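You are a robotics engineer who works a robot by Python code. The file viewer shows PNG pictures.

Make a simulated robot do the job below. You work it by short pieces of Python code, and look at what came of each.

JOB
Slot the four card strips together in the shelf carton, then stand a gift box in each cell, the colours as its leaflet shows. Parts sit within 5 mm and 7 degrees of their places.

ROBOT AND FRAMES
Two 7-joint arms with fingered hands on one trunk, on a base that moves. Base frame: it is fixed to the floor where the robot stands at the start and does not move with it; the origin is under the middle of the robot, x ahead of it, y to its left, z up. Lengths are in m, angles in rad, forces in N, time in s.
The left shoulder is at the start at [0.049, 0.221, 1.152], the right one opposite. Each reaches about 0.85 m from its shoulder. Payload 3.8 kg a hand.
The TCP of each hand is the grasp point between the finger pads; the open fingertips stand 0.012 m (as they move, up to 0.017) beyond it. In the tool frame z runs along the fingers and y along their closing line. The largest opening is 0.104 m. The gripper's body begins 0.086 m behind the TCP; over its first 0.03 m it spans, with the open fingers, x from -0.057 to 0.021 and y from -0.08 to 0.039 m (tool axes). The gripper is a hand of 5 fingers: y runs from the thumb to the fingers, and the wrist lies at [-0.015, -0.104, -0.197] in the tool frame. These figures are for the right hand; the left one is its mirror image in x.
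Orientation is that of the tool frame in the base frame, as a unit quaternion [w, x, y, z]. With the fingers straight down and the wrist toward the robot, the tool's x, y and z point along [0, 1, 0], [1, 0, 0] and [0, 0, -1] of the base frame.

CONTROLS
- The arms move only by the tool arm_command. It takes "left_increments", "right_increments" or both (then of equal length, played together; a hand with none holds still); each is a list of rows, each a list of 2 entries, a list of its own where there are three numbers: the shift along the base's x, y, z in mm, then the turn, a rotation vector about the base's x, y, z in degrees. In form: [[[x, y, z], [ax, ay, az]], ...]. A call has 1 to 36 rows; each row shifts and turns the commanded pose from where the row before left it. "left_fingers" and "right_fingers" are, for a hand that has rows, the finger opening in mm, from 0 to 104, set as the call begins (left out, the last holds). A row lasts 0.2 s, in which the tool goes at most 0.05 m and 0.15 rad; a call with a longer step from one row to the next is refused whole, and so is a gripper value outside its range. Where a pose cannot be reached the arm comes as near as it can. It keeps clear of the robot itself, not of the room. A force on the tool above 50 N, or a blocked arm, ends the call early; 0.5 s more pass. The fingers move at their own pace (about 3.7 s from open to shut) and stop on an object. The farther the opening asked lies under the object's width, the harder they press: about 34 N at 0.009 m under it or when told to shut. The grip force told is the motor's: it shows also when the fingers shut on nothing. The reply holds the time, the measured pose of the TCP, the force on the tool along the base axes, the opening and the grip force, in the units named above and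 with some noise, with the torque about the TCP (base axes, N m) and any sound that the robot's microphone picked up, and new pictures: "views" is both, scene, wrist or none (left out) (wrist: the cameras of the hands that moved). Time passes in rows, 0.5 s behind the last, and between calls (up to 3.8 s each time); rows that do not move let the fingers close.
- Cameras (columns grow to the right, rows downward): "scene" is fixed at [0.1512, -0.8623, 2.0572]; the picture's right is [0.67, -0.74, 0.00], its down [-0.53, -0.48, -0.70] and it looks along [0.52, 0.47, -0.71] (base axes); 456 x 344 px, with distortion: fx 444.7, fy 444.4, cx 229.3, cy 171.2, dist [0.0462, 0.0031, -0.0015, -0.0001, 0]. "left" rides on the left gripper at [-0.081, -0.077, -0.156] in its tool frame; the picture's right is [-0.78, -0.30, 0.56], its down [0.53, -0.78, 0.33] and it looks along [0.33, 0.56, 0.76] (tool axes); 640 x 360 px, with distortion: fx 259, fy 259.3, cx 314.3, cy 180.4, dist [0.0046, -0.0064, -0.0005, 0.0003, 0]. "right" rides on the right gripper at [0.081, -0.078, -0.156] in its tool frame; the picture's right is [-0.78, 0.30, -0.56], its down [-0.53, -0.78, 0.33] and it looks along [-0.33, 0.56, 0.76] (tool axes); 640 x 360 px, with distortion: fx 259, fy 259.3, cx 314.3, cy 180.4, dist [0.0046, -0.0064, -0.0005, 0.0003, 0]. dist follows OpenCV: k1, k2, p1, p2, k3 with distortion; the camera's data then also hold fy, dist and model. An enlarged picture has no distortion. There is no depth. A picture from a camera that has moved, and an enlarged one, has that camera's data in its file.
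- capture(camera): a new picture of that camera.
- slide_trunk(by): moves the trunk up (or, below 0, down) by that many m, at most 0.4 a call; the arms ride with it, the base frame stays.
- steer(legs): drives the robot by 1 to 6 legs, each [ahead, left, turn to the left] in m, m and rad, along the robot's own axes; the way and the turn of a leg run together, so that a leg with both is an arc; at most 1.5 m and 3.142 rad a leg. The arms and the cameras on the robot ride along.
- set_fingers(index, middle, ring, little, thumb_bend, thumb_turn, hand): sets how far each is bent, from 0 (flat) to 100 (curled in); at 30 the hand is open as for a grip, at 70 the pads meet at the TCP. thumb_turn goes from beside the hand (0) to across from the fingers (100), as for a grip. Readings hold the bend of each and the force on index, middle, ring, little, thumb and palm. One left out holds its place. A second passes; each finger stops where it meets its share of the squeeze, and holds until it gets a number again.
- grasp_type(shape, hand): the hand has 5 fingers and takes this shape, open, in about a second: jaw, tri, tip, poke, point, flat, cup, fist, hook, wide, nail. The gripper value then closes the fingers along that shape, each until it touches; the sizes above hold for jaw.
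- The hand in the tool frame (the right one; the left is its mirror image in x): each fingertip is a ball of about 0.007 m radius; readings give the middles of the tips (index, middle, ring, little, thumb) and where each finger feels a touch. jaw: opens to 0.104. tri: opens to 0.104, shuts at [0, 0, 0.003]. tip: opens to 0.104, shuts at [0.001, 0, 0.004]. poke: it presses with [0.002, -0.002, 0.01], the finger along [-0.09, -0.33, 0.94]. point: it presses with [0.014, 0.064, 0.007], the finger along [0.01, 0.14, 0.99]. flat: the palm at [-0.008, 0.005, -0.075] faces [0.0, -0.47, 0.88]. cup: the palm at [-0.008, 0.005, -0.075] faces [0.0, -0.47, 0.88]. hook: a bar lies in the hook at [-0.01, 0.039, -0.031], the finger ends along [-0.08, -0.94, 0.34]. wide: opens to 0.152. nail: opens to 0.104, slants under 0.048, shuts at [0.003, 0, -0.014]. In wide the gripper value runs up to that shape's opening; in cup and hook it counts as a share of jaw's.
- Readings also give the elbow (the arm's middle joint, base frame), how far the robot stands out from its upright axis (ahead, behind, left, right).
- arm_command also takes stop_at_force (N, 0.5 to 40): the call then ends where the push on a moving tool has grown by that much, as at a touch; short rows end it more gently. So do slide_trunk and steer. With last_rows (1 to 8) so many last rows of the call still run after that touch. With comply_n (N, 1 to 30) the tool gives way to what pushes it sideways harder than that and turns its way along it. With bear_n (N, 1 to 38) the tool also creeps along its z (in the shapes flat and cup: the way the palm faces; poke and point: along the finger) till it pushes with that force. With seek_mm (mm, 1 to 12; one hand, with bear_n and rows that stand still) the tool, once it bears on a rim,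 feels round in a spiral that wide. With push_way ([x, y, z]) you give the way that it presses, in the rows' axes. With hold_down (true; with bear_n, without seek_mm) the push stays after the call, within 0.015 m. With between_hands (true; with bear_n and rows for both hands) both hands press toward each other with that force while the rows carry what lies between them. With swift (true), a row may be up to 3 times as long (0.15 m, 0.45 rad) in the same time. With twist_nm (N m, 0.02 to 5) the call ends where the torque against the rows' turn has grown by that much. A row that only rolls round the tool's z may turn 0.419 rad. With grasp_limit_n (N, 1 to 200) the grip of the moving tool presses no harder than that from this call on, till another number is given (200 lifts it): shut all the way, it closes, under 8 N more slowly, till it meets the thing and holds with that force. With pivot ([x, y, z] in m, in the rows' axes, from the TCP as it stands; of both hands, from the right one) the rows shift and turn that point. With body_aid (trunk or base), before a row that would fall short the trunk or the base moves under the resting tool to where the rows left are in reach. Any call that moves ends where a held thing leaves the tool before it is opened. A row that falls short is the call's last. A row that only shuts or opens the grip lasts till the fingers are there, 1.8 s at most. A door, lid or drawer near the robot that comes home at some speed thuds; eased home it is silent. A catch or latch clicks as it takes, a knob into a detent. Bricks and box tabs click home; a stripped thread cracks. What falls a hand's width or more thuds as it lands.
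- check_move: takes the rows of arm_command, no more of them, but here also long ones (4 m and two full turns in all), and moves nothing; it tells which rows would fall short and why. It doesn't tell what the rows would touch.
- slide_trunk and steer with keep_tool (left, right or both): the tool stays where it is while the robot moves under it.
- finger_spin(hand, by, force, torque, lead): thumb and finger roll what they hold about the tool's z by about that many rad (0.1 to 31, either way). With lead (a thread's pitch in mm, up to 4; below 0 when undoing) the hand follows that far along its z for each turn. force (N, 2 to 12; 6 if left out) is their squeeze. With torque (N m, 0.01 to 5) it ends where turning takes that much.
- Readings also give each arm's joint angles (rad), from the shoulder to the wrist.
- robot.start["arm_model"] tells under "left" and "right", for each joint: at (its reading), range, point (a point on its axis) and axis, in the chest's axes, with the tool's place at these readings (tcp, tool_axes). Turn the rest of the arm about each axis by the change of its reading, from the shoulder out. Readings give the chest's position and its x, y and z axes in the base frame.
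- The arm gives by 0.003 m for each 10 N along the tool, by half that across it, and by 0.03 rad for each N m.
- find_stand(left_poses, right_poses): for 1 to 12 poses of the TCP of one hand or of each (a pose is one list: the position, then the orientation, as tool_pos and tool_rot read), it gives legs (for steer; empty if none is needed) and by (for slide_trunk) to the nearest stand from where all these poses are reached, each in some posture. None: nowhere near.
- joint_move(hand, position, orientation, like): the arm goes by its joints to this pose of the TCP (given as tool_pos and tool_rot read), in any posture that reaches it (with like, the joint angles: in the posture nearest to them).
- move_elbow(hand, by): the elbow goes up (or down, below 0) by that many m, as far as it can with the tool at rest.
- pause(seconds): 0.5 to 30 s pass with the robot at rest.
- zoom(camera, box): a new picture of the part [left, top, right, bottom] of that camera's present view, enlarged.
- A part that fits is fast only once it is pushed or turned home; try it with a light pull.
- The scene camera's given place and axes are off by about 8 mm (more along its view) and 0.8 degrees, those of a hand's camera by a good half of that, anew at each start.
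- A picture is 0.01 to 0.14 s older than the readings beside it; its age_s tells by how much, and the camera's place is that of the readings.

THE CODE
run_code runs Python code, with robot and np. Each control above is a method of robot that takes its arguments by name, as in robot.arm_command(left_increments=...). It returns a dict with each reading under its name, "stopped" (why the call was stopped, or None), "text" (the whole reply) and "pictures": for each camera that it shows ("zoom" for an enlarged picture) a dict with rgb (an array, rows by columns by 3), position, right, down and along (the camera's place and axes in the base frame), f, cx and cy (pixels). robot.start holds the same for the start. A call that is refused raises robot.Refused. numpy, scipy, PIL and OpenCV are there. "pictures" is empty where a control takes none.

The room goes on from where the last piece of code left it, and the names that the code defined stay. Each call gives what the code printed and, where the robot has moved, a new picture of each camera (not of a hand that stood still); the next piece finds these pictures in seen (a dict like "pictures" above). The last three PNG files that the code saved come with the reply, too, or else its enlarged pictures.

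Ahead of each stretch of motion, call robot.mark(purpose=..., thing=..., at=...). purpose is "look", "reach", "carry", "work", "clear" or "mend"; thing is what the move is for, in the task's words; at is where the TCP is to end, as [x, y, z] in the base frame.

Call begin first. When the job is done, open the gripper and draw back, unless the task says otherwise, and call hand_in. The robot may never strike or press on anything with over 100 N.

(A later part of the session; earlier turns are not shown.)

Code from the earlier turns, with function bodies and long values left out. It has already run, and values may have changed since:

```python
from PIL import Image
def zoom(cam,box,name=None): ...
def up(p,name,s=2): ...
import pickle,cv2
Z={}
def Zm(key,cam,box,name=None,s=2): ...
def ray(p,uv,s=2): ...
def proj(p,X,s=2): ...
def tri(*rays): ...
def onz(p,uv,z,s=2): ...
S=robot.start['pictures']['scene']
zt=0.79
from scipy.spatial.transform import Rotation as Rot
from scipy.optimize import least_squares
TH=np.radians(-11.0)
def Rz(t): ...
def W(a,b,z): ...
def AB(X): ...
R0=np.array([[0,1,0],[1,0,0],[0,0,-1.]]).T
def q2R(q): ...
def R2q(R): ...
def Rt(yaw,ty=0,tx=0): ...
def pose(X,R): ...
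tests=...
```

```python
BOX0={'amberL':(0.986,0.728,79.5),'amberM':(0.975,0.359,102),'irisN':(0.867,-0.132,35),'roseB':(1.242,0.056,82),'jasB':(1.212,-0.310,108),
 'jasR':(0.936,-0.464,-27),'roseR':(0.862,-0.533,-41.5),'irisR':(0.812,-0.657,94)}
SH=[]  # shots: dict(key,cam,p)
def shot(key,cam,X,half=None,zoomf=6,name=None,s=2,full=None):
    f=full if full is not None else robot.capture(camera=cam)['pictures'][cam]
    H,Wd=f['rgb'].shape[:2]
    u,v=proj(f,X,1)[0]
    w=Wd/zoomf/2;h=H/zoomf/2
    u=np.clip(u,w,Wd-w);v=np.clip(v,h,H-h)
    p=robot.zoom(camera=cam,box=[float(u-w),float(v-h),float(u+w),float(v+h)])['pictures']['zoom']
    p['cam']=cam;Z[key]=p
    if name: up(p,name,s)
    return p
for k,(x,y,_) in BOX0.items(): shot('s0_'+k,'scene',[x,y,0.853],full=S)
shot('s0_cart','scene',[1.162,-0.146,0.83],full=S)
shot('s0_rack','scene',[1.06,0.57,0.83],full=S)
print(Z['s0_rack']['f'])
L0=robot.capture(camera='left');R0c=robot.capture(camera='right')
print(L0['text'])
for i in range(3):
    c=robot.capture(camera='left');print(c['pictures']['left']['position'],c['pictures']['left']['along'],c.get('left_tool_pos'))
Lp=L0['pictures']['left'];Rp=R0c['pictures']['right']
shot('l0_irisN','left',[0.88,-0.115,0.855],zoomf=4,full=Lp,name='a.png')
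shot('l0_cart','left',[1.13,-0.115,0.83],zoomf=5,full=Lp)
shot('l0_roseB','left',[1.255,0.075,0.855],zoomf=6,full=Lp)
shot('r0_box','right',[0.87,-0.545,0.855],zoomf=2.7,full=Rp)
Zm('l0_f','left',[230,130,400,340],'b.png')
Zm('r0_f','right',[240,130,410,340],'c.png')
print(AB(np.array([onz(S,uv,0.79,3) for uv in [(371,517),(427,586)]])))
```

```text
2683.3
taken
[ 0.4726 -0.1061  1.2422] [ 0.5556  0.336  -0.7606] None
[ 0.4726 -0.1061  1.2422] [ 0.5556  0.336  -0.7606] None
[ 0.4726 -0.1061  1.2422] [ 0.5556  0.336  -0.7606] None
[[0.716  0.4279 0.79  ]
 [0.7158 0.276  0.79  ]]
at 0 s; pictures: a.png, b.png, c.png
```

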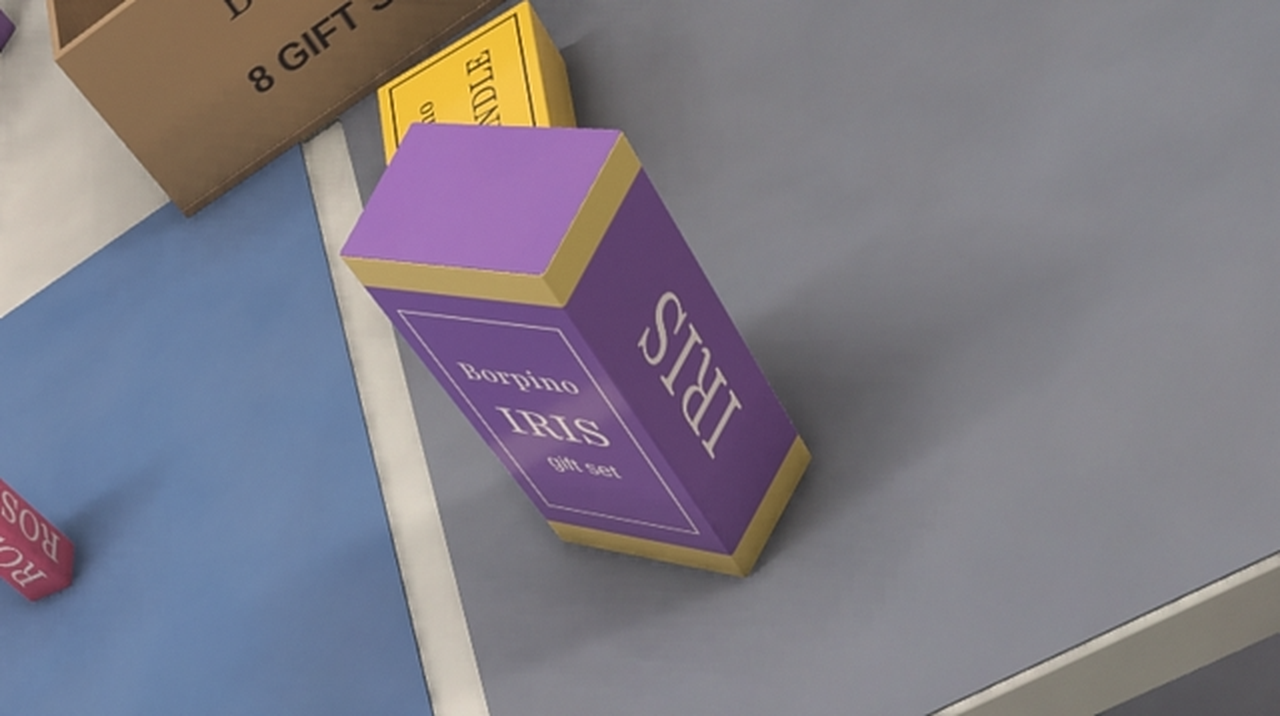

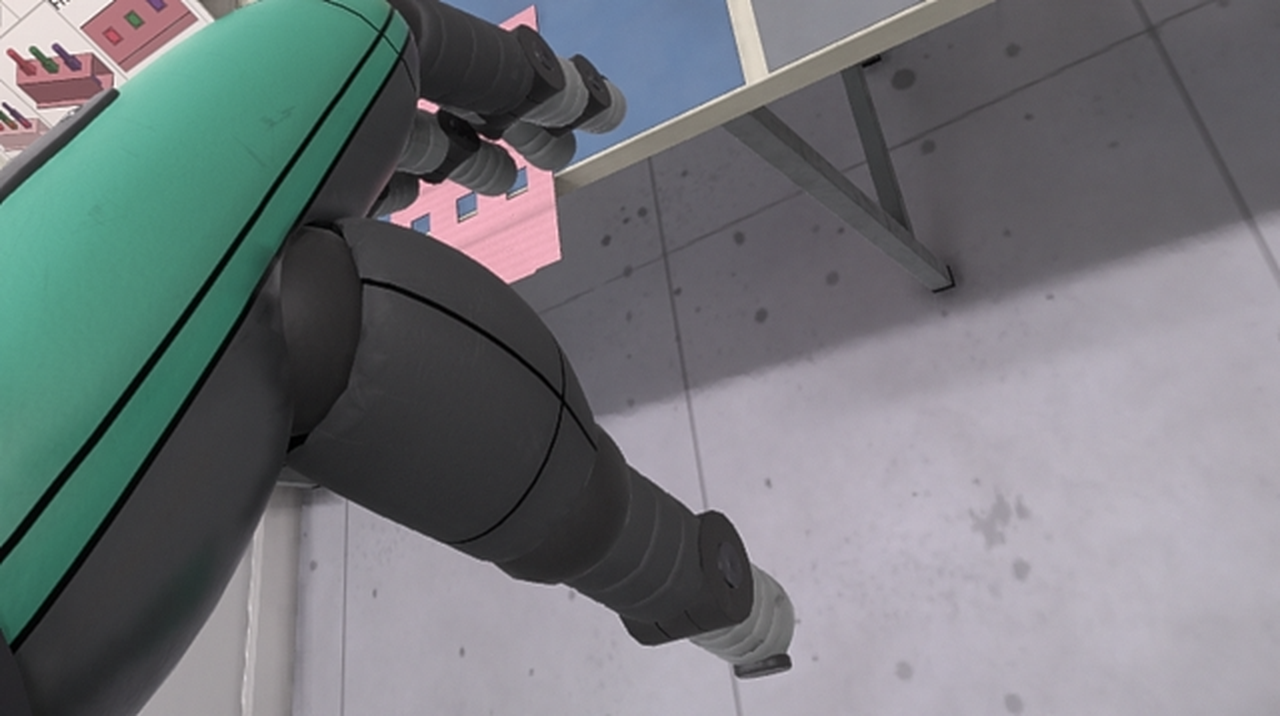

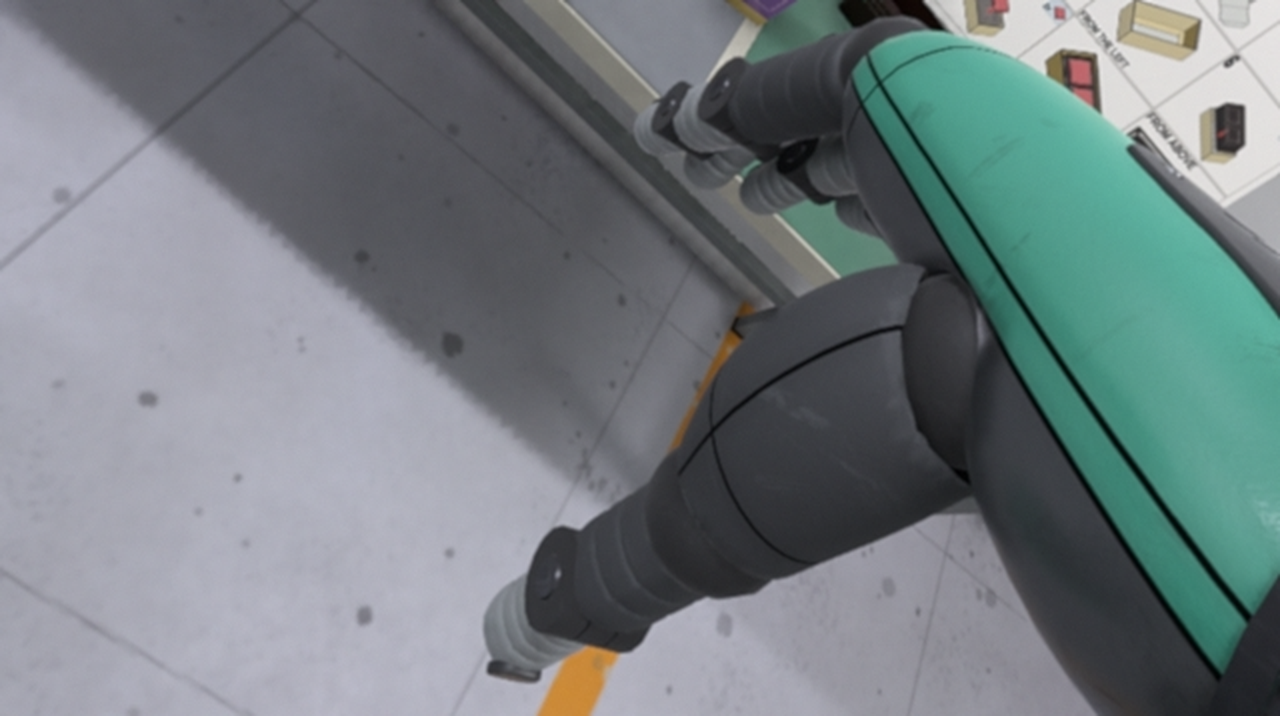

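```python
src=r'''
from scipy.ndimage import map_coordinates,gaussian_filter
P={};PR={}
def addp(n,v,s=None,m=None):
    P[n]=float(v)
    if s is not None: PR[n]=(float(v if m is None else m),s)
    elif n in PR: del PR[n]
def rv(v):
    return cv2.Rodrigues(np.array(v,float))[0]
for c,sp,sr in [('scene',.008,.8),('left',.004,.45),('right',.004,.45)]:
    for i in range(3): addp(f'{c}.t{i}',0,sp*(1.5 if i==2 else 1)); addp(f'{c}.r{i}',0,np.radians(sr))
    addp(c+'.f',0,0.003)
def grp(g,sp=0.0004,sr=0.0015):
    if g+'.t0' not in P:
        for i in range(3): addp(f'{g}.t{i}',0,sp);addp(f'{g}.r{i}',0,sr)
def v3(n): return np.array([P[n+'0'],P[n+'1'],P[n+'2']])
def ortho(M):
    u,_,vt=np.linalg.svd(M);return u@vt
def cal(p):
    c=p['cam']
    if 'Rn' not in p: p['Rn']=ortho(np.array([p['right'],p['down'],p['along']]).T)
    Rn=p['Rn'];pos=p['position']+Rn@v3(c+'.t');R=Rn@rv(v3(c+'.r'))
    g=p.get('grp')
    if g: pos=pos+v3(g+'.t');R=rv(v3(g+'.r'))@R
    q=dict(p);k=1+P[c+'.f'];q.update(position=pos,right=R[:,0],down=R[:,1],along=R[:,2],f=p['f']*k)
    if 'fy' in p:q['fy']=p['fy']*k
    return q
OBJ={}
def cub_edges(lo,hi):
    E=[]
    for ax in range(3):
        o=[i for i in range(3) if i!=ax]
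        for s0 in(0,1):
            for s1 in(0,1):
                A=[0,0,0];A[o[0]]=(lo,hi)[s0][o[0]];A[o[1]]=(lo,hi)[s1][o[1]];B=list(A);A[ax]=lo[ax];B[ax]=hi[ax];E.append((A,B))
    return E
def shape(kind):
    if kind=='box':
        l,w,h=P['box.l']/2,P['box.w']/2,P['box.h'];lo=[-l,-w,0];hi=[l,w,h]
        return np.array(cub_edges(lo,hi)),[(lo,hi)]
    if kind=='cart':
        a,b,h,t=P['c.a']/2,P['c.b']/2,P['c.h'],P['c.t']
        E=cub_edges([-a,-b,0],[a,b,h])+[e for e in cub_edges([-a+t,-b+t,P['c.fl']],[a-t,b-t,h])]
        return np.array(E),[([-a,-b,0],[-a+t,b,h]),([a-t,-b,0],[a,b,h]),([-a,-b,0],[a,-b+t,h]),([-a,b-t,0],[a,b,h]),([-a,-b,0],[a,b,P['c.fl']])]
    if kind in('long','short'):   # x thickness, y length, origin top centre
        t,h,l=P['s.t']/2,P['s.h'],P['s.'+kind]/2;E=[];c=0.007;w=P['s.w']/2;pt=P['s.p']
        sl=[-pt,0,pt] if kind=='long' else [0]
        br=[-l]+sl+[l];seg=[(br[i]+c,br[i+1]-c) for i in range(len(br)-1)];whole=[(-l+c,l-c)]
        for x in(-t,t):
            for y0,y1 in(seg if kind=='long' else whole):E.append(([x,y0,0],[x,y1,0]))
            for y0,y1 in(whole if kind=='long' else seg):E.append(([x,y0,-h],[x,y1,-h]))
            for y in(-l,l):E.append(([x,y,-h+c],[x,y,-c]))
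            for y in sl:
                for d in(-w,w):E.append(([x,y+d,-h/2+.002],[x,y+d,-c]) if kind=='long' else([x,y+d,-h+c],[x,y+d,-h/2-.002]))
        return np.array(E),[([-t,-l,-h],[t,l,0])]
def opose(n):
    o=OBJ[n]
    if o['mode']=='table': return Rz(P[n+'.yaw']),np.array([P[n+'.x'],P[n+'.y'],P['zt']])
    m=o.get('par',n)
    R=o['R']@rv(v3(m+'.r'));t=v3(m+'.t')
    if 'T' in o: Rr,tt=o['T']();return Rr@R,tt+Rr@t
    return R,t
def add_table(n,kind,x,y,yaw):
    OBJ[n]=dict(kind=kind,mode='table');addp(n+'.x',x,.05);addp(n+'.y',y,.05);addp(n+'.yaw',yaw,.3)
def add_free(n,kind,R,t,sp=.05,sr=(.1,.1,.1)):
    OBJ[n]=dict(kind=kind,mode='free',R=R)
    for i in range(3):addp(f'{n}.t{i}',t[i],np.broadcast_to(sp,3)[i]);addp(f'{n}.r{i}',0,sr[i])
def wedges(n):
    R,t=opose(n);return shape(OBJ[n]['kind'])[0]@R.T+t
def visible(o,X,names,eps=0.00025):
    vis=np.ones(len(X),bool)
    for n in names:
        R,t=opose(n);ol=(o-t)@R;D=(X-t)@R-ol;D=np.where(abs(D)<1e-12,1e-12,D)
        for lo,hi in shape(OBJ[n]['kind'])[1]:
            t0=(np.array(lo)+eps-ol)/D;t1=(np.array(hi)-eps-ol)/D
            a=np.minimum(t0,t1).max(1);b=np.maximum(t0,t1).min(1)
            vis&=~((a<b)&(a<1)&(b>0))
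    return vis
EO={};PO=[]
def find_edges(key,n,occ=(),w=4,thr=2.0,skip=(),only=None,minn=8,mask=None):
    p=Z[key];q=cal(p);H,Wd=p['rgb'].shape[:2]
    if 'sm' not in p:p['sm']=gaussian_filter(p['rgb'].astype(float),(.7,.7,0))
    im=p['sm'];out=[]
    for ei,(A,B) in enumerate(wedges(n)):
        if ei in skip or(only is not None and ei not in only):continue
        if min((A-q['position'])@q['along'],(B-q['position'])@q['along'])<0.02:continue
        a,b=proj(q,[A,B],1);L=np.linalg.norm(b-a)
        if L<10:continue
        s=np.linspace(0,1,int(min(L/1.5,600)))[2:-2];X=A+np.outer(s,B-A);uv=proj(q,X,1)
        ok=visible(q['position'],X,set([n])|set(occ))&(uv[:,0]>w+2)&(uv[:,0]<Wd-w-3)&(uv[:,1]>w+2)&(uv[:,1]<H-w-3)
        if 'caps' in p: ok&=capvis(q['position'],X,p['caps'])
        if mask is not None: ok&=mask(uv*2)
        uv=uv[ok]
        if len(uv)<minn:continue
        d=(b-a)/L;nn=np.array([-d[1],d[0]]);offs=np.arange(-w-.5,w+.51,.25)
        pts=uv[:,None,:]+offs[None,:,None]*nn
        pr=np.stack([map_coordinates(im[...,c],[pts[...,1],pts[...,0]],order=1) for c in range(3)],-1)
        pr=gaussian_filter(pr,(1,1,0));g=np.linalg.norm(pr[:,4:]-pr[:,:-4],axis=-1);of=offs[2:-2]
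        k=(g*np.exp(-.5*(of/(1.2*w))**2)).argmax(1);k2=[]
        for i,kk in enumerate(k):
            while 0<kk<len(of)-1 and max(g[i,kk-1],g[i,kk+1])>g[i,kk]: kk+=1 if g[i,kk+1]>g[i,kk-1] else -1
            k2.append(kk)
        k=np.array(k2);ii=np.arange(len(k));good=(k>0)&(k<len(of)-1)&(g[ii,k]>thr)
        if good.sum()<minn:continue
        x=((uv-a)@d)[good];y=of[k][good];rs=np.random.RandomState(0);best=None
        for _ in range(60):
            i,j=rs.choice(len(x),2,replace=False)
            if abs(x[i]-x[j])<5:continue
            inl=abs(y-(y[i]+(y[j]-y[i])*(x-x[i])/(x[j]-x[i])))<.5
            if best is None or inl.sum()>best.sum():best=inl
        if best is None or best.sum()<max(minn,.5*len(uv)):continue
        co=np.polyfit(x[best],y[best],1);xe=np.percentile(x[best],[8,92])
        bottom=OBJ[n]['mode']=='table' and max(A[2],B[2])<P['zt']+.008
        sg=(1.0 if bottom else .35)*(1 if best.sum()>25 else 1.6)
        for xx in xe:out.append((ei,*(a+xx*d+np.polyval(co,xx)*nn),sg))
    if out:EO[(key,n)]=np.array(out)
    elif (key,n) in EO: del EO[(key,n)]
    return len(out)//2
def capvis(o,X,caps):
    D=X-o;L=np.linalg.norm(D,axis=1);D=D/L[:,None];C=caps[:,:3]-o
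    s=np.clip(D@C.T,0,L[:,None]);d2=(C**2).sum(1)[None]-2*s*(D@C.T)+s*s
    return (d2>caps[:,3]**2).all(1)
def eres(k,q=None,E=None):
    key,n=k;o=EO[k];q=q or cal(Z[key]);E=wedges(n) if E is None else E;E=E[o[:,0].astype(int)]
    N=np.cross(E[:,0]-q['position'],E[:,1]-q['position']);nx,ny,nz=N@q['right'],N@q['down'],N@q['along']
    return (nx*(o[:,1]-q['cx'])+ny*(o[:,2]-q['cy'])+nz*q['f'])/np.hypot(nx,ny)
XR=[]
def solve(free=None,keys=None,pts=True,verb=True,extra=None):
    keys=list(EO) if keys is None else keys
    names=[n for n in P if free is None or any(n.startswith(f) for f in free)]
    def fun(x):
        for n,v in zip(names,x):P[n]=v
        r=[np.array([(P[n]-PR[n][0])/PR[n][1] for n in names if n in PR])];Q={};EE={}
        for k in keys:
            if k[0] not in Q:Q[k[0]]=cal(Z[k[0]])
            if k[1] not in EE:EE[k[1]]=wedges(k[1])
            e=eres(k,Q[k[0]],EE[k[1]])/EO[k][:,3];r.append(np.sign(e)*2*np.sqrt(np.log1p(e*e/4)))
        if pts:
            for key,fn,uv,sg in PO:
                if key not in Q:Q[key]=cal(Z[key])
                r.append((proj(Q[key],fn(),2)[0]-uv)/sg)
        for fn in XR+(extra or []):r.append(np.atleast_1d(fn()))
        return np.concatenate(r)
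    s=least_squares(fun,[P[n] for n in names],x_scale=1e-3,diff_step=None,max_nfev=40);fun(s.x)
    C=np.linalg.pinv(s.jac.T@s.jac);SD.update(zip(names,np.sqrt(np.diag(C))))
    if verb:print('cost',round(2*s.cost,1),'n',len(s.fun))
SD={}
def show(*pre):
    for f in pre: print('  '.join(f"{n}={P[n]*(57.296 if '.r' in n or 'yaw' in n else 1000):.2f}±{SD.get(n,0)*(57.296 if '.r' in n or 'yaw' in n else 1000):.2f}" for n in P if n.startswith(f)))
def overlay(key,names,name=None,s=2,hid=False):
    p=Z[key];q=cal(p);im=cv2.resize(p['rgb'],None,fx=s,fy=s,interpolation=cv2.INTER_CUBIC)
    for n in names:
        for A,B in wedges(n):
            if min((A-q['position'])@q['along'],(B-q['position'])@q['along'])<0.02:continue
            a,b=proj(q,[A,B],s);X=A+np.outer(np.linspace(0,1,int(min(400,np.linalg.norm(a-b)/6+2))),B-A)
            vv=visible(q['position'],X,names)
            for uv,v in zip(proj(q,X,s),vv):
                if (v or hid) and abs(uv).max()<5000:cv2.circle(im,(int(round(uv[0]*16)),int(round(uv[1]*16))),12,(0,255,255) if v else (0,0,255),-1,cv2.LINE_AA,4)
        for o in EO.get((key,n),[]):cv2.circle(im,(int(round(((o[1]+.5)*s-.5)*16)),int(round(((o[2]+.5)*s-.5)*16))),48,(255,0,0),1,cv2.LINE_AA,4)
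    if name:Image.fromarray(im).save(name)
    return im
def mosaic(ims,name,cols=2):
    h=max(i.shape[0] for i in ims);w=max(i.shape[1] for i in ims);rows=(len(ims)+cols-1)//cols
    M=np.zeros((rows*h,cols*w,3),np.uint8)
    for k,i in enumerate(ims):M[k//cols*h:k//cols*h+i.shape[0],k%cols*w:k%cols*w+i.shape[1]]=i
    Image.fromarray(M).save(name)
'''
open('fit.py','w').write(src);exec(src)
for k,p in Z.items():
    p['cam']={'l':'left','r':'right'}.get(k[0],'scene') if k!='rack' else 'scene'
    if p['cam']!='scene': p['grp']='g0'+k[0];grp(p['grp'])
addp('zt',0.79,.05);addp('box.l',.061,.01);addp('box.w',.036,.01);addp('box.h',.125,.01)
addp('c.a',.133,.01);addp('c.b',.167,.01);addp('c.h',.08,.01);addp('c.t',.003,.001);addp('c.fl',.003,.001)
addp('s.t',.003,.001);addp('s.h',.075,.01);addp('s.long',.16,.01);addp('s.short',.125,.01);addp('s.w',.004,.001);addp('s.p',.0405,.003)
for k,(x,y,t) in BOX0.items(): add_table(k,'box',x,y,np.radians(t))
add_table('carton','cart',1.162,-0.146,TH)
def corner(n,sx,sy,sz):
    R,t=opose(n)
    d=[P['box.l']/2,P['box.w']/2,P['box.h']] if OBJ[n]['kind']=='box' else [P['c.a']/2,P['c.b']/2,P['c.h']]
    return t+R@(np.array([sx,sy,sz])*d)
def pick(key,n,uvs,top):
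    for uv in uvs:
        cs=[(sx,sy,top) for sx in(-1,1) for sy in(-1,1)]
        yield min(cs,key=lambda c:np.linalg.norm(proj(Z[key],corner(n,*c))[0]-uv))
def addpair(k1,k2,n,pairs,top):
    for (a,b),c in zip(pairs,pick(k1,n,[a for a,b in pairs],top)):
        for k,uv in((k1,a),(k2,b)):
            if uv is not None:PO.append((k,(lambda n=n,c=c:corner(n,*c)),np.array(uv,float),2.0))
addpair('cart','l_cart','carton',[((112,209),(296,273)),((449,505),(646,9)),((429,48),(272,97)),((773,326),None)],1)
addpair('cart','l_cart','carton',[((107,372),(394,392)),((436,671),(724,167)),((749,493),None)],0)
addpair('s_box','r_box','jasR',[((250,69),(479,66)),((279,124),(520,132)),((393,88),(588,121)),((359,34),(548,60))],1)
addpair('s_box','r_box','roseR',[((277,226),(548,237)),((291,291),(580,305)),((422,279),(662,308)),((404,214),(631,245))],1)
addpair('s_box','r_box','roseR',[((273,426),(435,459))],0)
addpair('s_box','r_box','irisR',[((431,472),(722,487)),((474,416),(732,444)),((594,494),(817,517)),((554,549),(811,566))],1)
addpair('s_box','r_box','irisR',[((400,601),(558,617)),((513,677),(640,679))],0)
addpair('s_iris','l_cart','irisN',[((324,175),(511,419)),((293,321),(661,435)),((413,331),(720,328)),((443,184),(565,322))],1)
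addpair('s_iris','l_cart','irisN',[((309,578),(813,662)),((423,587),(863,574))],0)
addpair('s_back','l_cart','roseB',[((153,82),None),((225,135),(46,208)),((275,109),(39,167)),((202,55),None)],1)
addpair('s_back','l_cart','roseB',[((153,249),(131,450)),((223,301),(214,382))],0)
addpair('s_back',None,'jasB',[(u,None) for u in [(673,450),(794,487),(816,440),(697,405)]],1)
addpair('s_amb',None,'amberL',[(u,None) for u in [(155,94),(205,147),(267,123),(216,71)]],1)
addpair('s_amb',None,'amberM',[(u,None) for u in [(583,420),(685,460),(733,421),(630,380)]],1)
solve();show('scene','left','right','zt','box','c.','carton')
allb=list(BOX0)+['carton']
todo=[('s0_'+k,k) for k in BOX0]+[('s0_cart','carton'),('l0_cart','carton'),('l0_irisN','irisN'),('l0_roseB','roseB'),('r0_box','jasR'),('r0_box','roseR'),('r0_box','irisR')]
for w in(3,1.5):
    print([find_edges(k,n,allb,w=w if n!='carton' else 1.5) for k,n in todo]);solve(pts=False)
show('scene','left','right','zt','box','c.','carton')
mosaic([overlay(k,allb) for k in['s0_cart','s0_amberM','s0_roseB','s0_irisR']],'a.png');overlay('l0_cart',allb,'b.png');up(Z['s0_rack'],'c.png',3)
```

```text
cost 59.8 n 227
scene.t0=-2.53±5.46  scene.r0=0.91±0.15  scene.t1=0.06±4.37  scene.r1=-0.19±0.23  scene.t2=1.71±9.05  scene.r2=0.40±0.23  scene.f=0.88±2.85
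left.t0=3.28±3.22  left.r0=0.03±0.22  left.t1=-0.87±3.19  left.r1=0.13±0.19  left.t2=-0.71±4.55  left.r2=-0.45±0.26  left.f=-1.03±2.87
right.t0=-0.06±3.32  right.r0=-0.19±0.29  right.t1=-0.93±3.34  right.r1=-0.19±0.28  right.t2=-3.18±4.18  right.r2=0.25±0.24  right.f=-0.23±2.92
zt=805.32±6.47
box.l=61.09±0.63  box.w=35.91±0.41  box.h=120.34±1.22
c.a=134.16±1.41  c.b=170.38±1.67  c.h=75.36±0.86  c.t=3.00±1.00  c.fl=3.00±1.00
carton.x=1177.18±8.34  carton.y=-122.45±4.95  carton.yaw=-11.50±0.33
[9, 9, 9, 9, 9, 8, 9, 9, 16, 9, 9, 9, 8, 9, 9]
cost 212.6 n 355
[9, 9, 9, 9, 9, 8, 9, 9, 16, 11, 9, 9, 8, 9, 9]
cost 194.5 n 359
scene.t0=-1.62±4.52  scene.r0=0.77±0.05  scene.t1=-1.85±3.25  scene.r1=-0.25±0.19  scene.t2=2.10±8.58  scene.r2=0.48±0.19  scene.f=-0.50±2.00
left.t0=4.60±3.03  left.r0=0.05±0.18  left.t1=0.76±3.00  left.r1=0.11±0.13  left.t2=0.80±4.23  left.r2=-0.30±0.22  left.f=-1.15±2.32
right.t0=1.18±2.99  right.r0=-0.49±0.21  right.t1=-2.06±3.10  right.r1=-0.33±0.18  right.t2=-4.54±3.87  right.r2=0.12±0.22  right.f=0.78±2.82
zt=802.04±5.96
box.l=61.26±0.54  box.w=36.55±0.33  box.h=121.44±1.09
c.a=135.02±1.20  c.b=171.34±1.52  c.h=75.65±0.70  c.t=2.96±0.11  c.fl=2.91±0.57
carton.x=1176.36±7.85  carton.y=-122.37±4.78  carton.yaw=-11.63±0.27
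at 0 s; pictures: a.png, b.png, c.png
```

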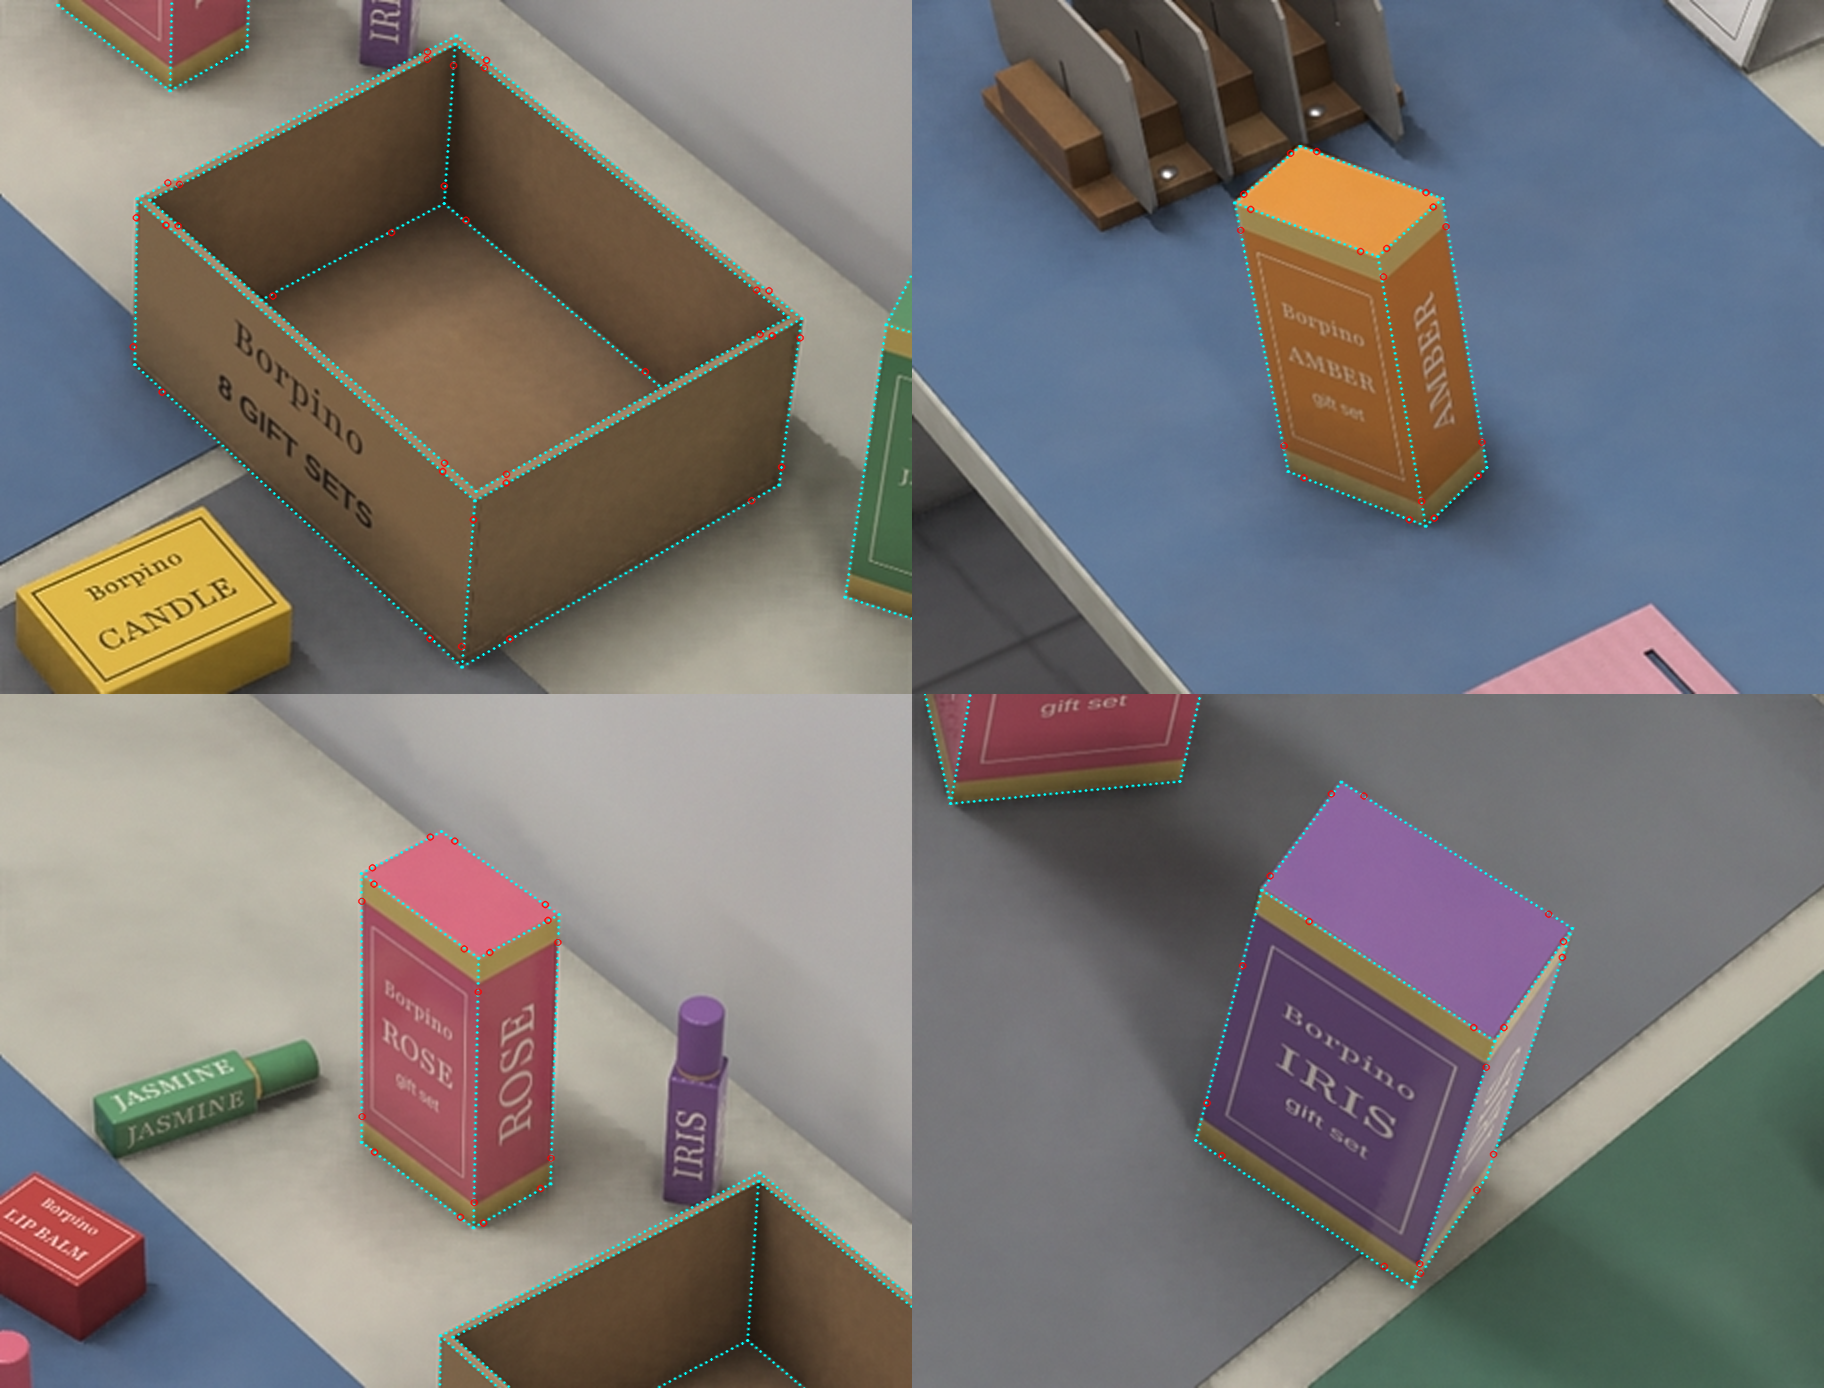

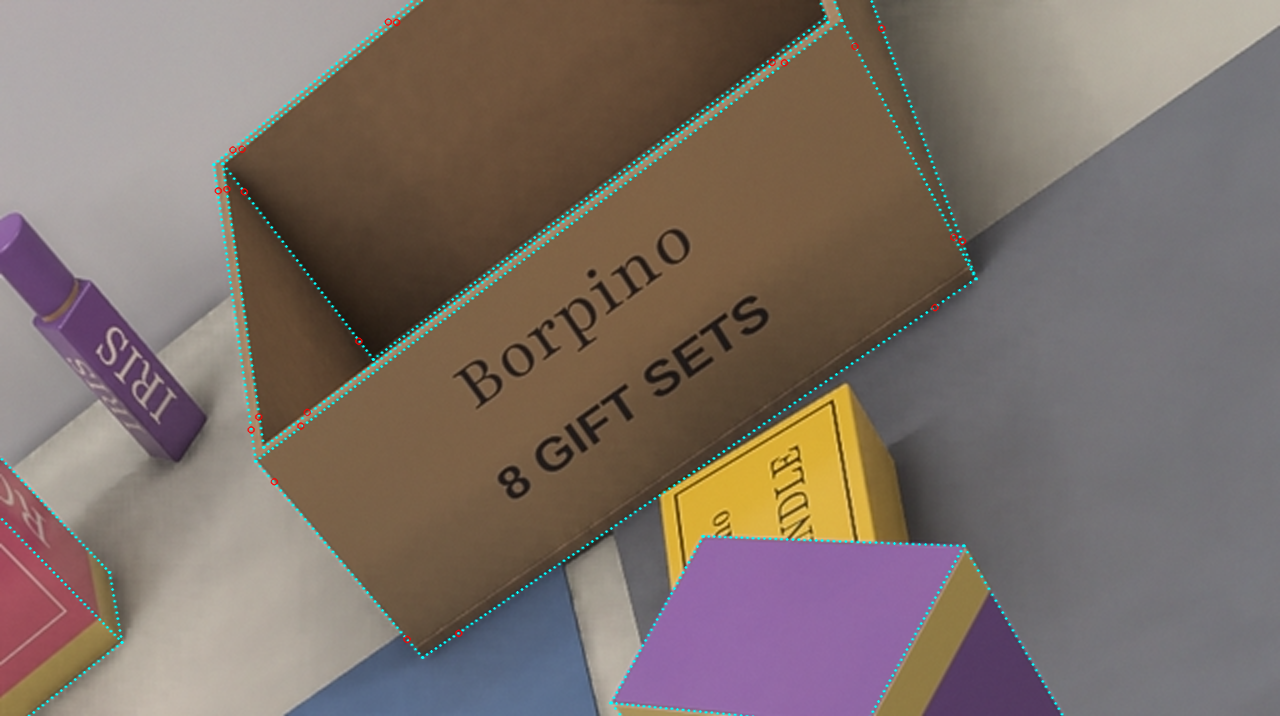

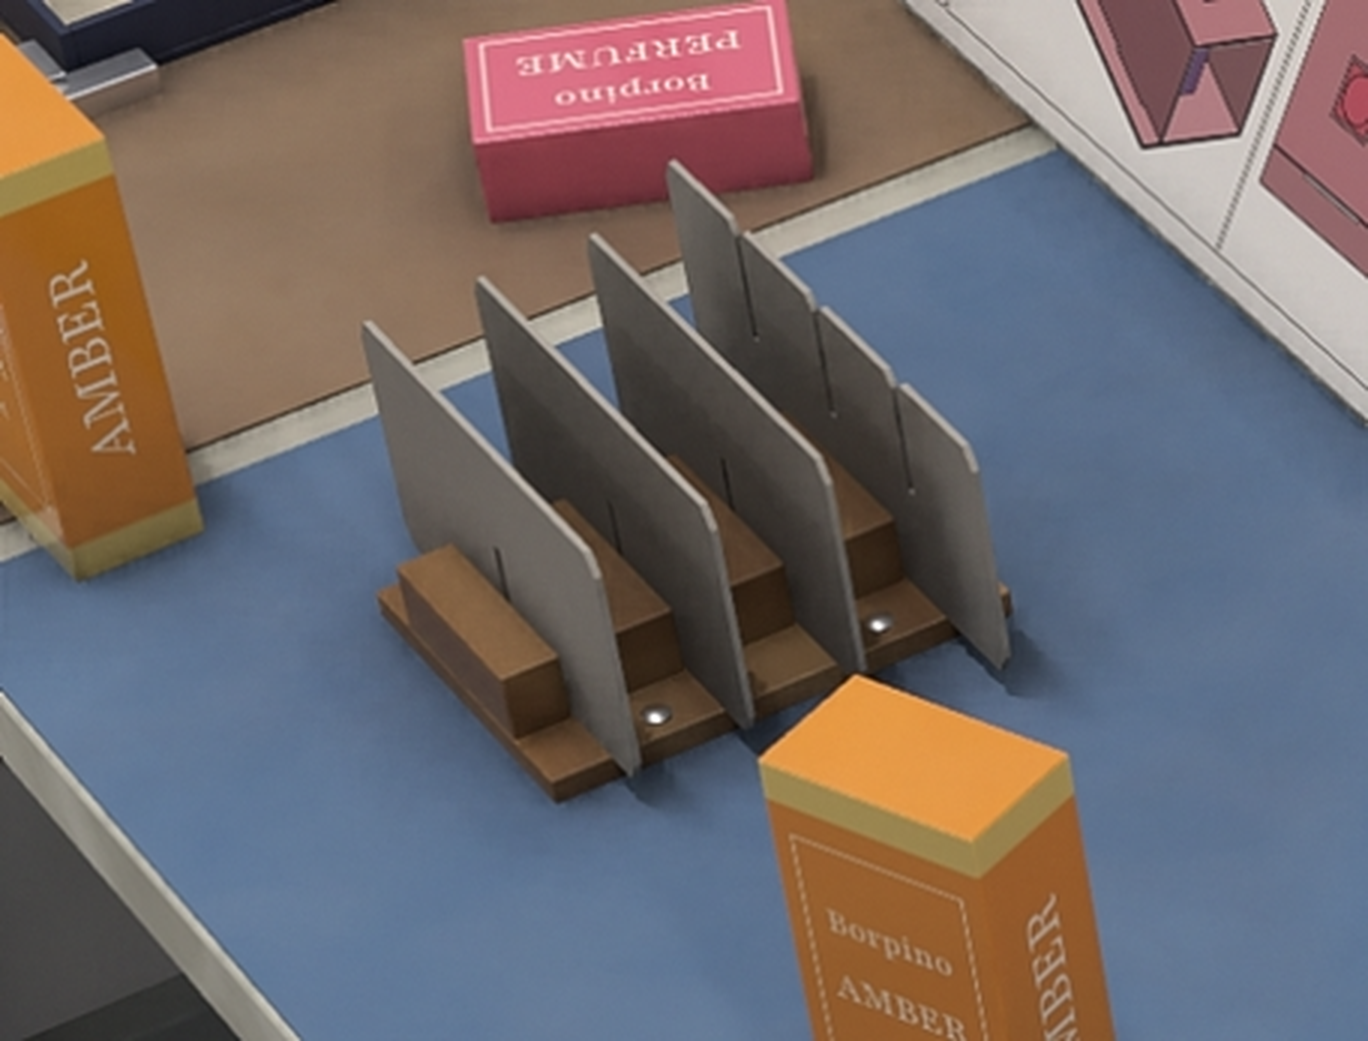

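```python
TH=np.radians(-11.5)
q=cal(Z['s0_rack'])
pk={'s1':[(364,323),(583,546),(595,579),(634,773),(497,548)],'s2':[(480,279),(697,500),(708,531),(748,727),(610,503)],'s3':[(592,235),(813,455),(825,487),None,(724,458)],'sl':[(671,161),(960,442),(972,473),(1002,668),(831,415),(753,340),(909,493)]}
addp('s.c',.006,.002);addp('s.base',.008,.003);addp('rack.yaw',TH,.05)
PO.clear()
def sp(n,i):
    l=P['s.'+OBJ[n]['kind']]/2;c=P['s.c'];h=P['s.h'];pt=P['s.p']
    y,z=[(l-c,0),(-l+c,0),(-l,-c),(-l,-h+c),(0,-h/2),(pt,-h/2),(-pt,-h/2)][i]
    R,t=opose(n);return t+R@np.array([-P['s.t']/2,y,z])
for n,uvs in pk.items():
    c=(onz(q,uvs[0],.88,3)+onz(q,uvs[1],.88,3))/2
    add_free(n,'long' if n=='sl' else 'short',Rz(TH),c,.03,(0.0005,0.012,.1))
    XR.append(lambda n=n:np.array([(P[n+'.t2']-P['zt']-P['s.base']-P['s.h'])/.0001,(P[n+'.r2']+np.radians(-11.5)-P['rack.yaw'])/.004]))
    for i,uv in enumerate(uvs):
        if uv: PO.append(('s0_rack',lambda n=n,i=i:sp(n,i),(np.array(uv)+.5)*2/3-.5,2.0))
ST=['s1','s2','s3','sl']
solve(free=['s.','s1','s2','s3','sl','rack'],keys=[])
show('s.','s1','s2','s3','sl','rack')
for n in ST: print(n,AB(opose(n)[1]))
for n in allb: print(n,AB(opose(n)[1]),np.degrees(P[n+'.yaw']-TH).round(1))
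S['cam']='scene';Sq=cal(S)
print('edge',AB(np.array([onz(Sq,uv,P['zt'],1) for uv in [(41,52),(85,107),(178,212),(289,343),(129,24),(288,150)]])))
print('sheet',AB(np.array([onz(Sq,uv,P['zt'],3) for uv in [(371,517),(427,586)]])))
print('leaflets',AB(np.array([onz(Sq,uv,P['zt'],3) for uv in [(908,654),(1190,912),(534,316),(403,197)]])))
print('leg',AB(onz(Sq,(601,888),0,3)),AB(onz(Sq,(280,468),0,3)))
overlay('s0_rack',ST+['amberM'],'a.png',3)
src2=r'''
AM=robot.start['arm_model']
def fk(h,qj,full=False):
    m=AM[h];R=np.eye(3);t=np.zeros(3);pts=[]
    for i in range(7):
        p=np.array(m['point'][i]);a=np.array(m['axis'][i]);pts.append(R@p+t)
        Ri=rv(a/np.linalg.norm(a)*(qj[i]-m['at'][i]));t=t+R@(p-Ri@p);R=R@Ri
    X=R@np.array(m['tcp'])+t;RR=R@ortho(np.array(m['tool_axes']).T)
    return (X,RR,np.array(pts)) if full else (X,RR)
def ik(h,X,R,chest,q0,wq=0.002):
    C,c=chest;Xl=(X-c)@C;Rl=C.T@R;rg=np.array(AM[h]['range']);q0=np.clip(q0,rg[:,0]+.021,rg[:,1]-.021)
    def f(q):
        x,r=fk(h,q);return np.r_[x-Xl,.2*Rot.from_matrix(r@Rl.T).as_rotvec(),wq*(q-q0)]
    s=least_squares(f,q0,bounds=(rg[:,0]+.02,rg[:,1]-.02));pts=fk(h,s.x,True)[2]
    return s.x,np.linalg.norm(s.fun[:6]),C@pts[3]+c
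def chest_of(r): return ortho(np.array(r['chest axes']).T),np.array(r['chest position'])
'''
open('arm.py','w').write(src2);exec(src2)
r=robot.start;C,c=chest_of(r)
for h in('left','right'):
    x,R=fk(h,r[h+'_joint angles']);print(C@x+c,r[h+'_tool_pos'])
```

```text
cost 8.1 n 83
s.t=3.00±1.00  s.h=71.40±0.67  s.long=166.64±1.39  s.short=131.12±0.92  s.w=4.00±1.00  s.p=42.08±0.80  s.c=5.72±0.35  s.base=8.02±2.84
s1.t0=1040.25±2.15  s1.r0=0.00±0.03  s1.t1=627.23±3.46  s1.r1=0.25±0.52  s1.t2=881.46±2.74  s1.r2=-0.15±0.27
s2.t0=1071.32±2.22  s2.r0=-0.00±0.03  s2.t1=621.03±3.45  s2.r1=0.15±0.52  s2.t2=881.46±2.74  s2.r2=-0.26±0.27
s3.t0=1102.65±2.30  s3.r0=0.00±0.03  s3.t1=614.44±3.46  s3.r1=-0.11±0.63  s3.t2=881.46±2.74  s3.r2=-0.23±0.28
sl.t0=1133.70±2.34  sl.r0=0.00±0.03  sl.t1=608.60±3.41  sl.r1=0.52±0.51  sl.t2=881.46±2.74  sl.r2=-0.20±0.24
rack.yaw=-11.71±0.24
s1 [0.8943 0.822  0.8815]
s2 [0.926  0.8222 0.8815]
s3 [0.958  0.8219 0.8815]
sl [0.9896 0.8224 0.8815]
amberL [0.8369 0.9655 0.802 ] 91.0
amberM [0.8963 0.5875 0.802 ] 114.1
irisN [0.883  0.0694 0.802 ] 45.9
roseB [1.2206 0.3349 0.802 ] 93.5
jasB [ 1.258  -0.0397  0.802 ] 118.2
jasR [ 1.015  -0.2474  0.802 ] -15.5
roseR [ 0.9543 -0.3309  0.802 ] -30.5
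irisR [ 0.9291 -0.4629  0.802 ] 104.6
carton [1.1771 0.1146 0.802 ] -0.1
edge [[ 0.7879  1.5711  0.802 ]
 [ 0.7743  0.9633  0.802 ]
 [ 0.7847  0.1558  0.802 ]
 [ 0.7832 -0.4526  0.802 ]
 [ 1.3228  1.5789  0.802 ]
 [ 1.3339  0.1681  0.802 ]]
sheet [[0.7195 0.4651 0.802 ]
 [0.7194 0.31   0.802 ]]
leaflets [[ 1.1312 -0.1366  0.802 ]
 [ 1.1283 -0.554   0.802 ]
 [ 1.1299  0.7175  0.802 ]
 [ 1.1296  1.1518  0.802 ]]
leg [0.8787 0.2309 0.    ] [0.8819 1.5474 0.    ]
[ 0.5491 -0.0252  1.0862] [0.5486, -0.0247, 1.0865]
[ 0.3555 -0.4778  1.0848] [0.3562, -0.4778, 1.085]
at 0 s; pictures: a.png
```

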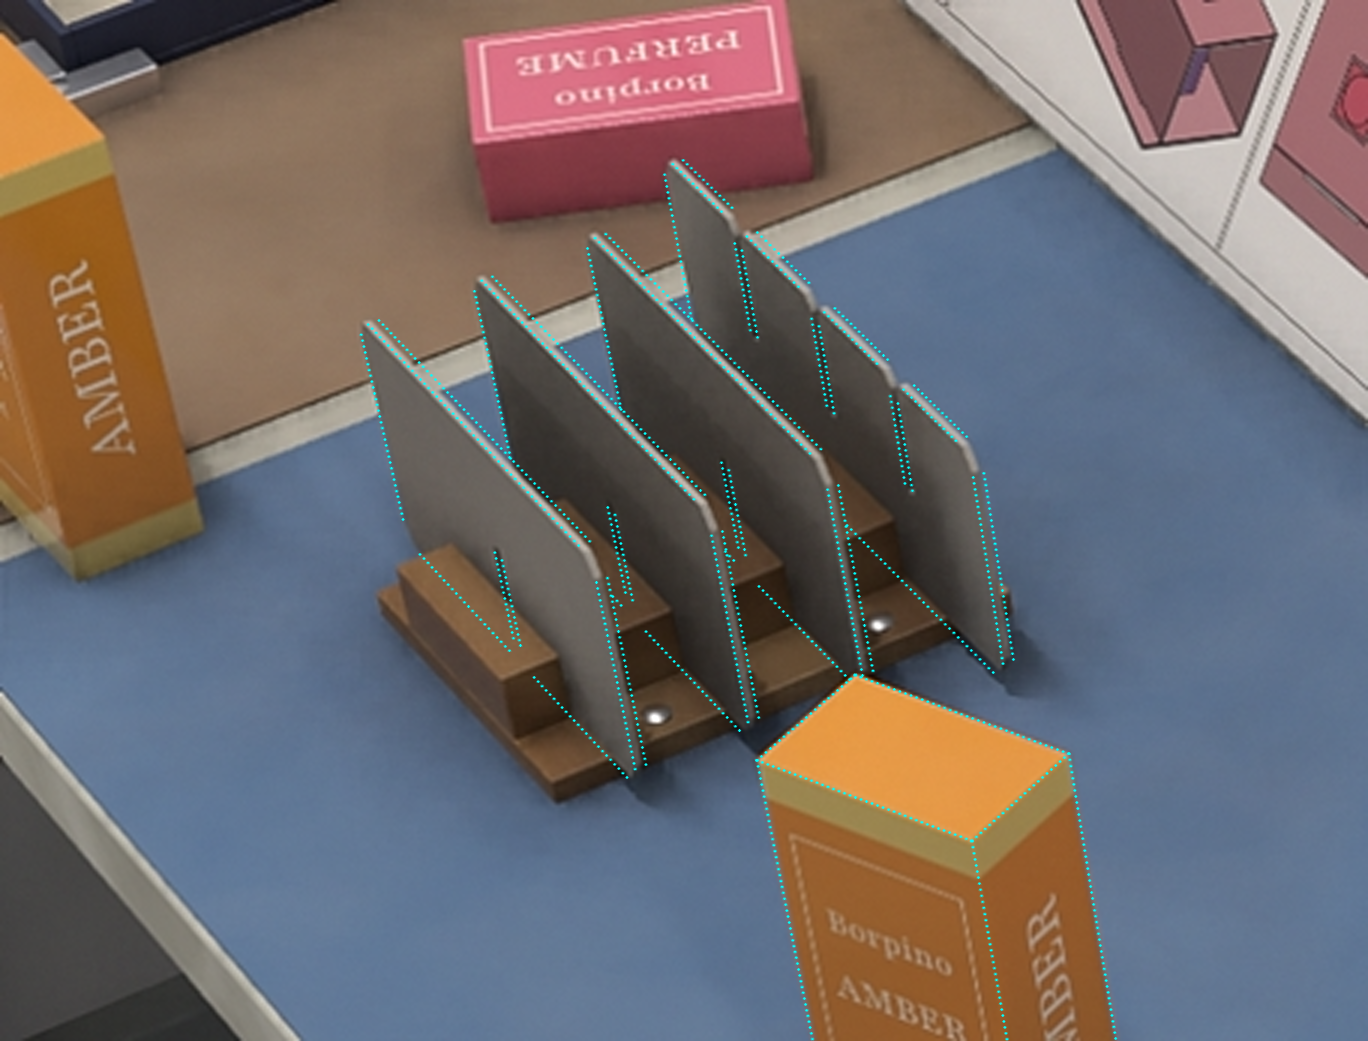

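```python
LAST=[robot.start]
def st(r,hands=('left','right')):
    LAST.append(r)
    print('t',r['time_s'],'stopped',r['stopped'],'base',AB([*r['robot x, y, heading'][:2],0])[:2],round(np.degrees(r['robot x, y, heading'][2]-TH),2),'chest',AB(r['chest position']))
    for h in hands:
        R=q2R(r[h+'_tool_rot']);e=Rot.from_matrix(Rz(-TH)@R@R0.T).as_euler('ZYX',degrees=True)
        print(h,AB(r[h+'_tool_pos']),'ypr',e.round(2),'F',AB(r[h+'_ft_force']).round(1),'w',r[h+'_width'],'gf',r[h+'_grasp_force'],'ff',r[h+'_finger forces'],'elb',AB(r[h+'_elbow']).round(3),'q',r[h+'_joint angles'])
    ex=[k for k in r if k not in robot.start]
    if ex: print({k:r[k] for k in ex})
    return r
def leg_to(a,b,hd=0):
    x,y,t=LAST[-1]['robot x, y, heading'];d=(Rz(-t)@(W(a,b,0)-[x,y,0]))[:2];ph=TH+np.radians(hd)-t
    V=np.eye(2) if abs(ph)<1e-4 else np.array([[np.sin(ph),-(1-np.cos(ph))],[1-np.cos(ph),np.sin(ph)]])/ph
    return [float(v) for v in [*np.linalg.solve(V,d),ph]]
robot.mark(purpose='reach',thing='card strips in the rack',at=list(W(0.97,0.645,1.086)))
r=st(robot.steer(legs=[leg_to(0.42,0.67)]))
print(r['text'])
```

```text
t 4.5 stopped None base [0.4215 0.673 ] -0.65 chest [0.4346 0.6754 1.1577]
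left [0.9739 0.6435 1.0869] ypr [-0.68  0.02  0.16] F [-0.5 -0.4  1. ] w 0.1035 gf 0.0 ff [0.0, 0.0, 0.1, 0.0, 0.0, 0.1] elb [0.751 0.861 1.053] q [1.274, -0.052, -0.646, 1.588, 0.278, -2.005, 0.723]
right [0.7744 0.1935 1.0855] ypr [-0.68  0.02  0.16] F [-0.  -0.3  0.2] w 0.1037 gf 0.0 ff [0.0, 0.0, 0.0, 0.0, 0.0, 0.0] elb [0.475 0.194 1.017] q [0.058, 1.016, 0.949, 2.091, 1.276, -1.887, 0.054]
time_s: 4.5
left_tool_pos: [1.0826, 0.4364, 1.0869]
left_tool_rot: [-0.001, 0.778, 0.628, 0.001]
left_ft_force: [-0.6, -0.3, 1.0]
left_moment: [0.01, -0.01, 0.01]
left_width: 0.1035
left_grasp_force: 0.0
left_shape: jaw
left_bend: [30.0, 30.0, 30.0, 30.0, 30.0, 97.0]
left_finger forces: [0.0, 0.0, 0.1, 0.0, 0.0, 0.1]
left_fingertips: [[-0.0057, 0.0577, 0.0035], [0.0113, 0.0588, 0.004], [0.0277, 0.0601, -0.0008], [0.0434, 0.0568, -0.0188], [0.0006, -0.0591, 0.0018]]
left_joint angles: [1.274, -0.052, -0.646, 1.588, 0.278, -2.005, 0.723]
left_elbow: [0.9073, 0.6944, 1.0528]
right_tool_pos: [0.7974, 0.0352, 1.0855]
right_tool_rot: [-0.001, 0.778, 0.628, 0.001]
right_ft_force: [-0.1, -0.3, 0.2]
right_moment: [-0.01, 0.01, 0.02]
right_width: 0.1037
right_grasp_force: 0.0
right_shape: jaw
right_bend: [30.0, 30.0, 30.0, 30.0, 30.0, 97.0]
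right_finger forces: [0.0, 0.0, 0.0, 0.0, 0.0, 0.0]
right_fingertips: [[0.0056, 0.058, 0.0027], [-0.0111, 0.058, 0.0038], [-0.0276, 0.0593, 0.0003], [-0.0422, 0.0566, -0.0194], [0.0, -0.0592, 0.0026]]
right_joint angles: [0.058, 1.016, 0.949, 2.091, 1.276, -1.887, 0.054]
right_elbow: [0.5042, 0.0954, 1.0171]
trunk travel left (down, up): [-0.23, 0.227]
robot x, y, heading: [0.5472, 0.5755, -0.212]
stands out: [0.625, 0.385, 0.317, 0.544]
chest position: [0.5605, 0.5752, 1.1577]
chest axes: [[0.9685, -0.2094, -0.1349], [0.2115, 0.9774, 0.0013], [0.1316, -0.0297, 0.9909]]
at 4 s; pictures: scene, right, left
```

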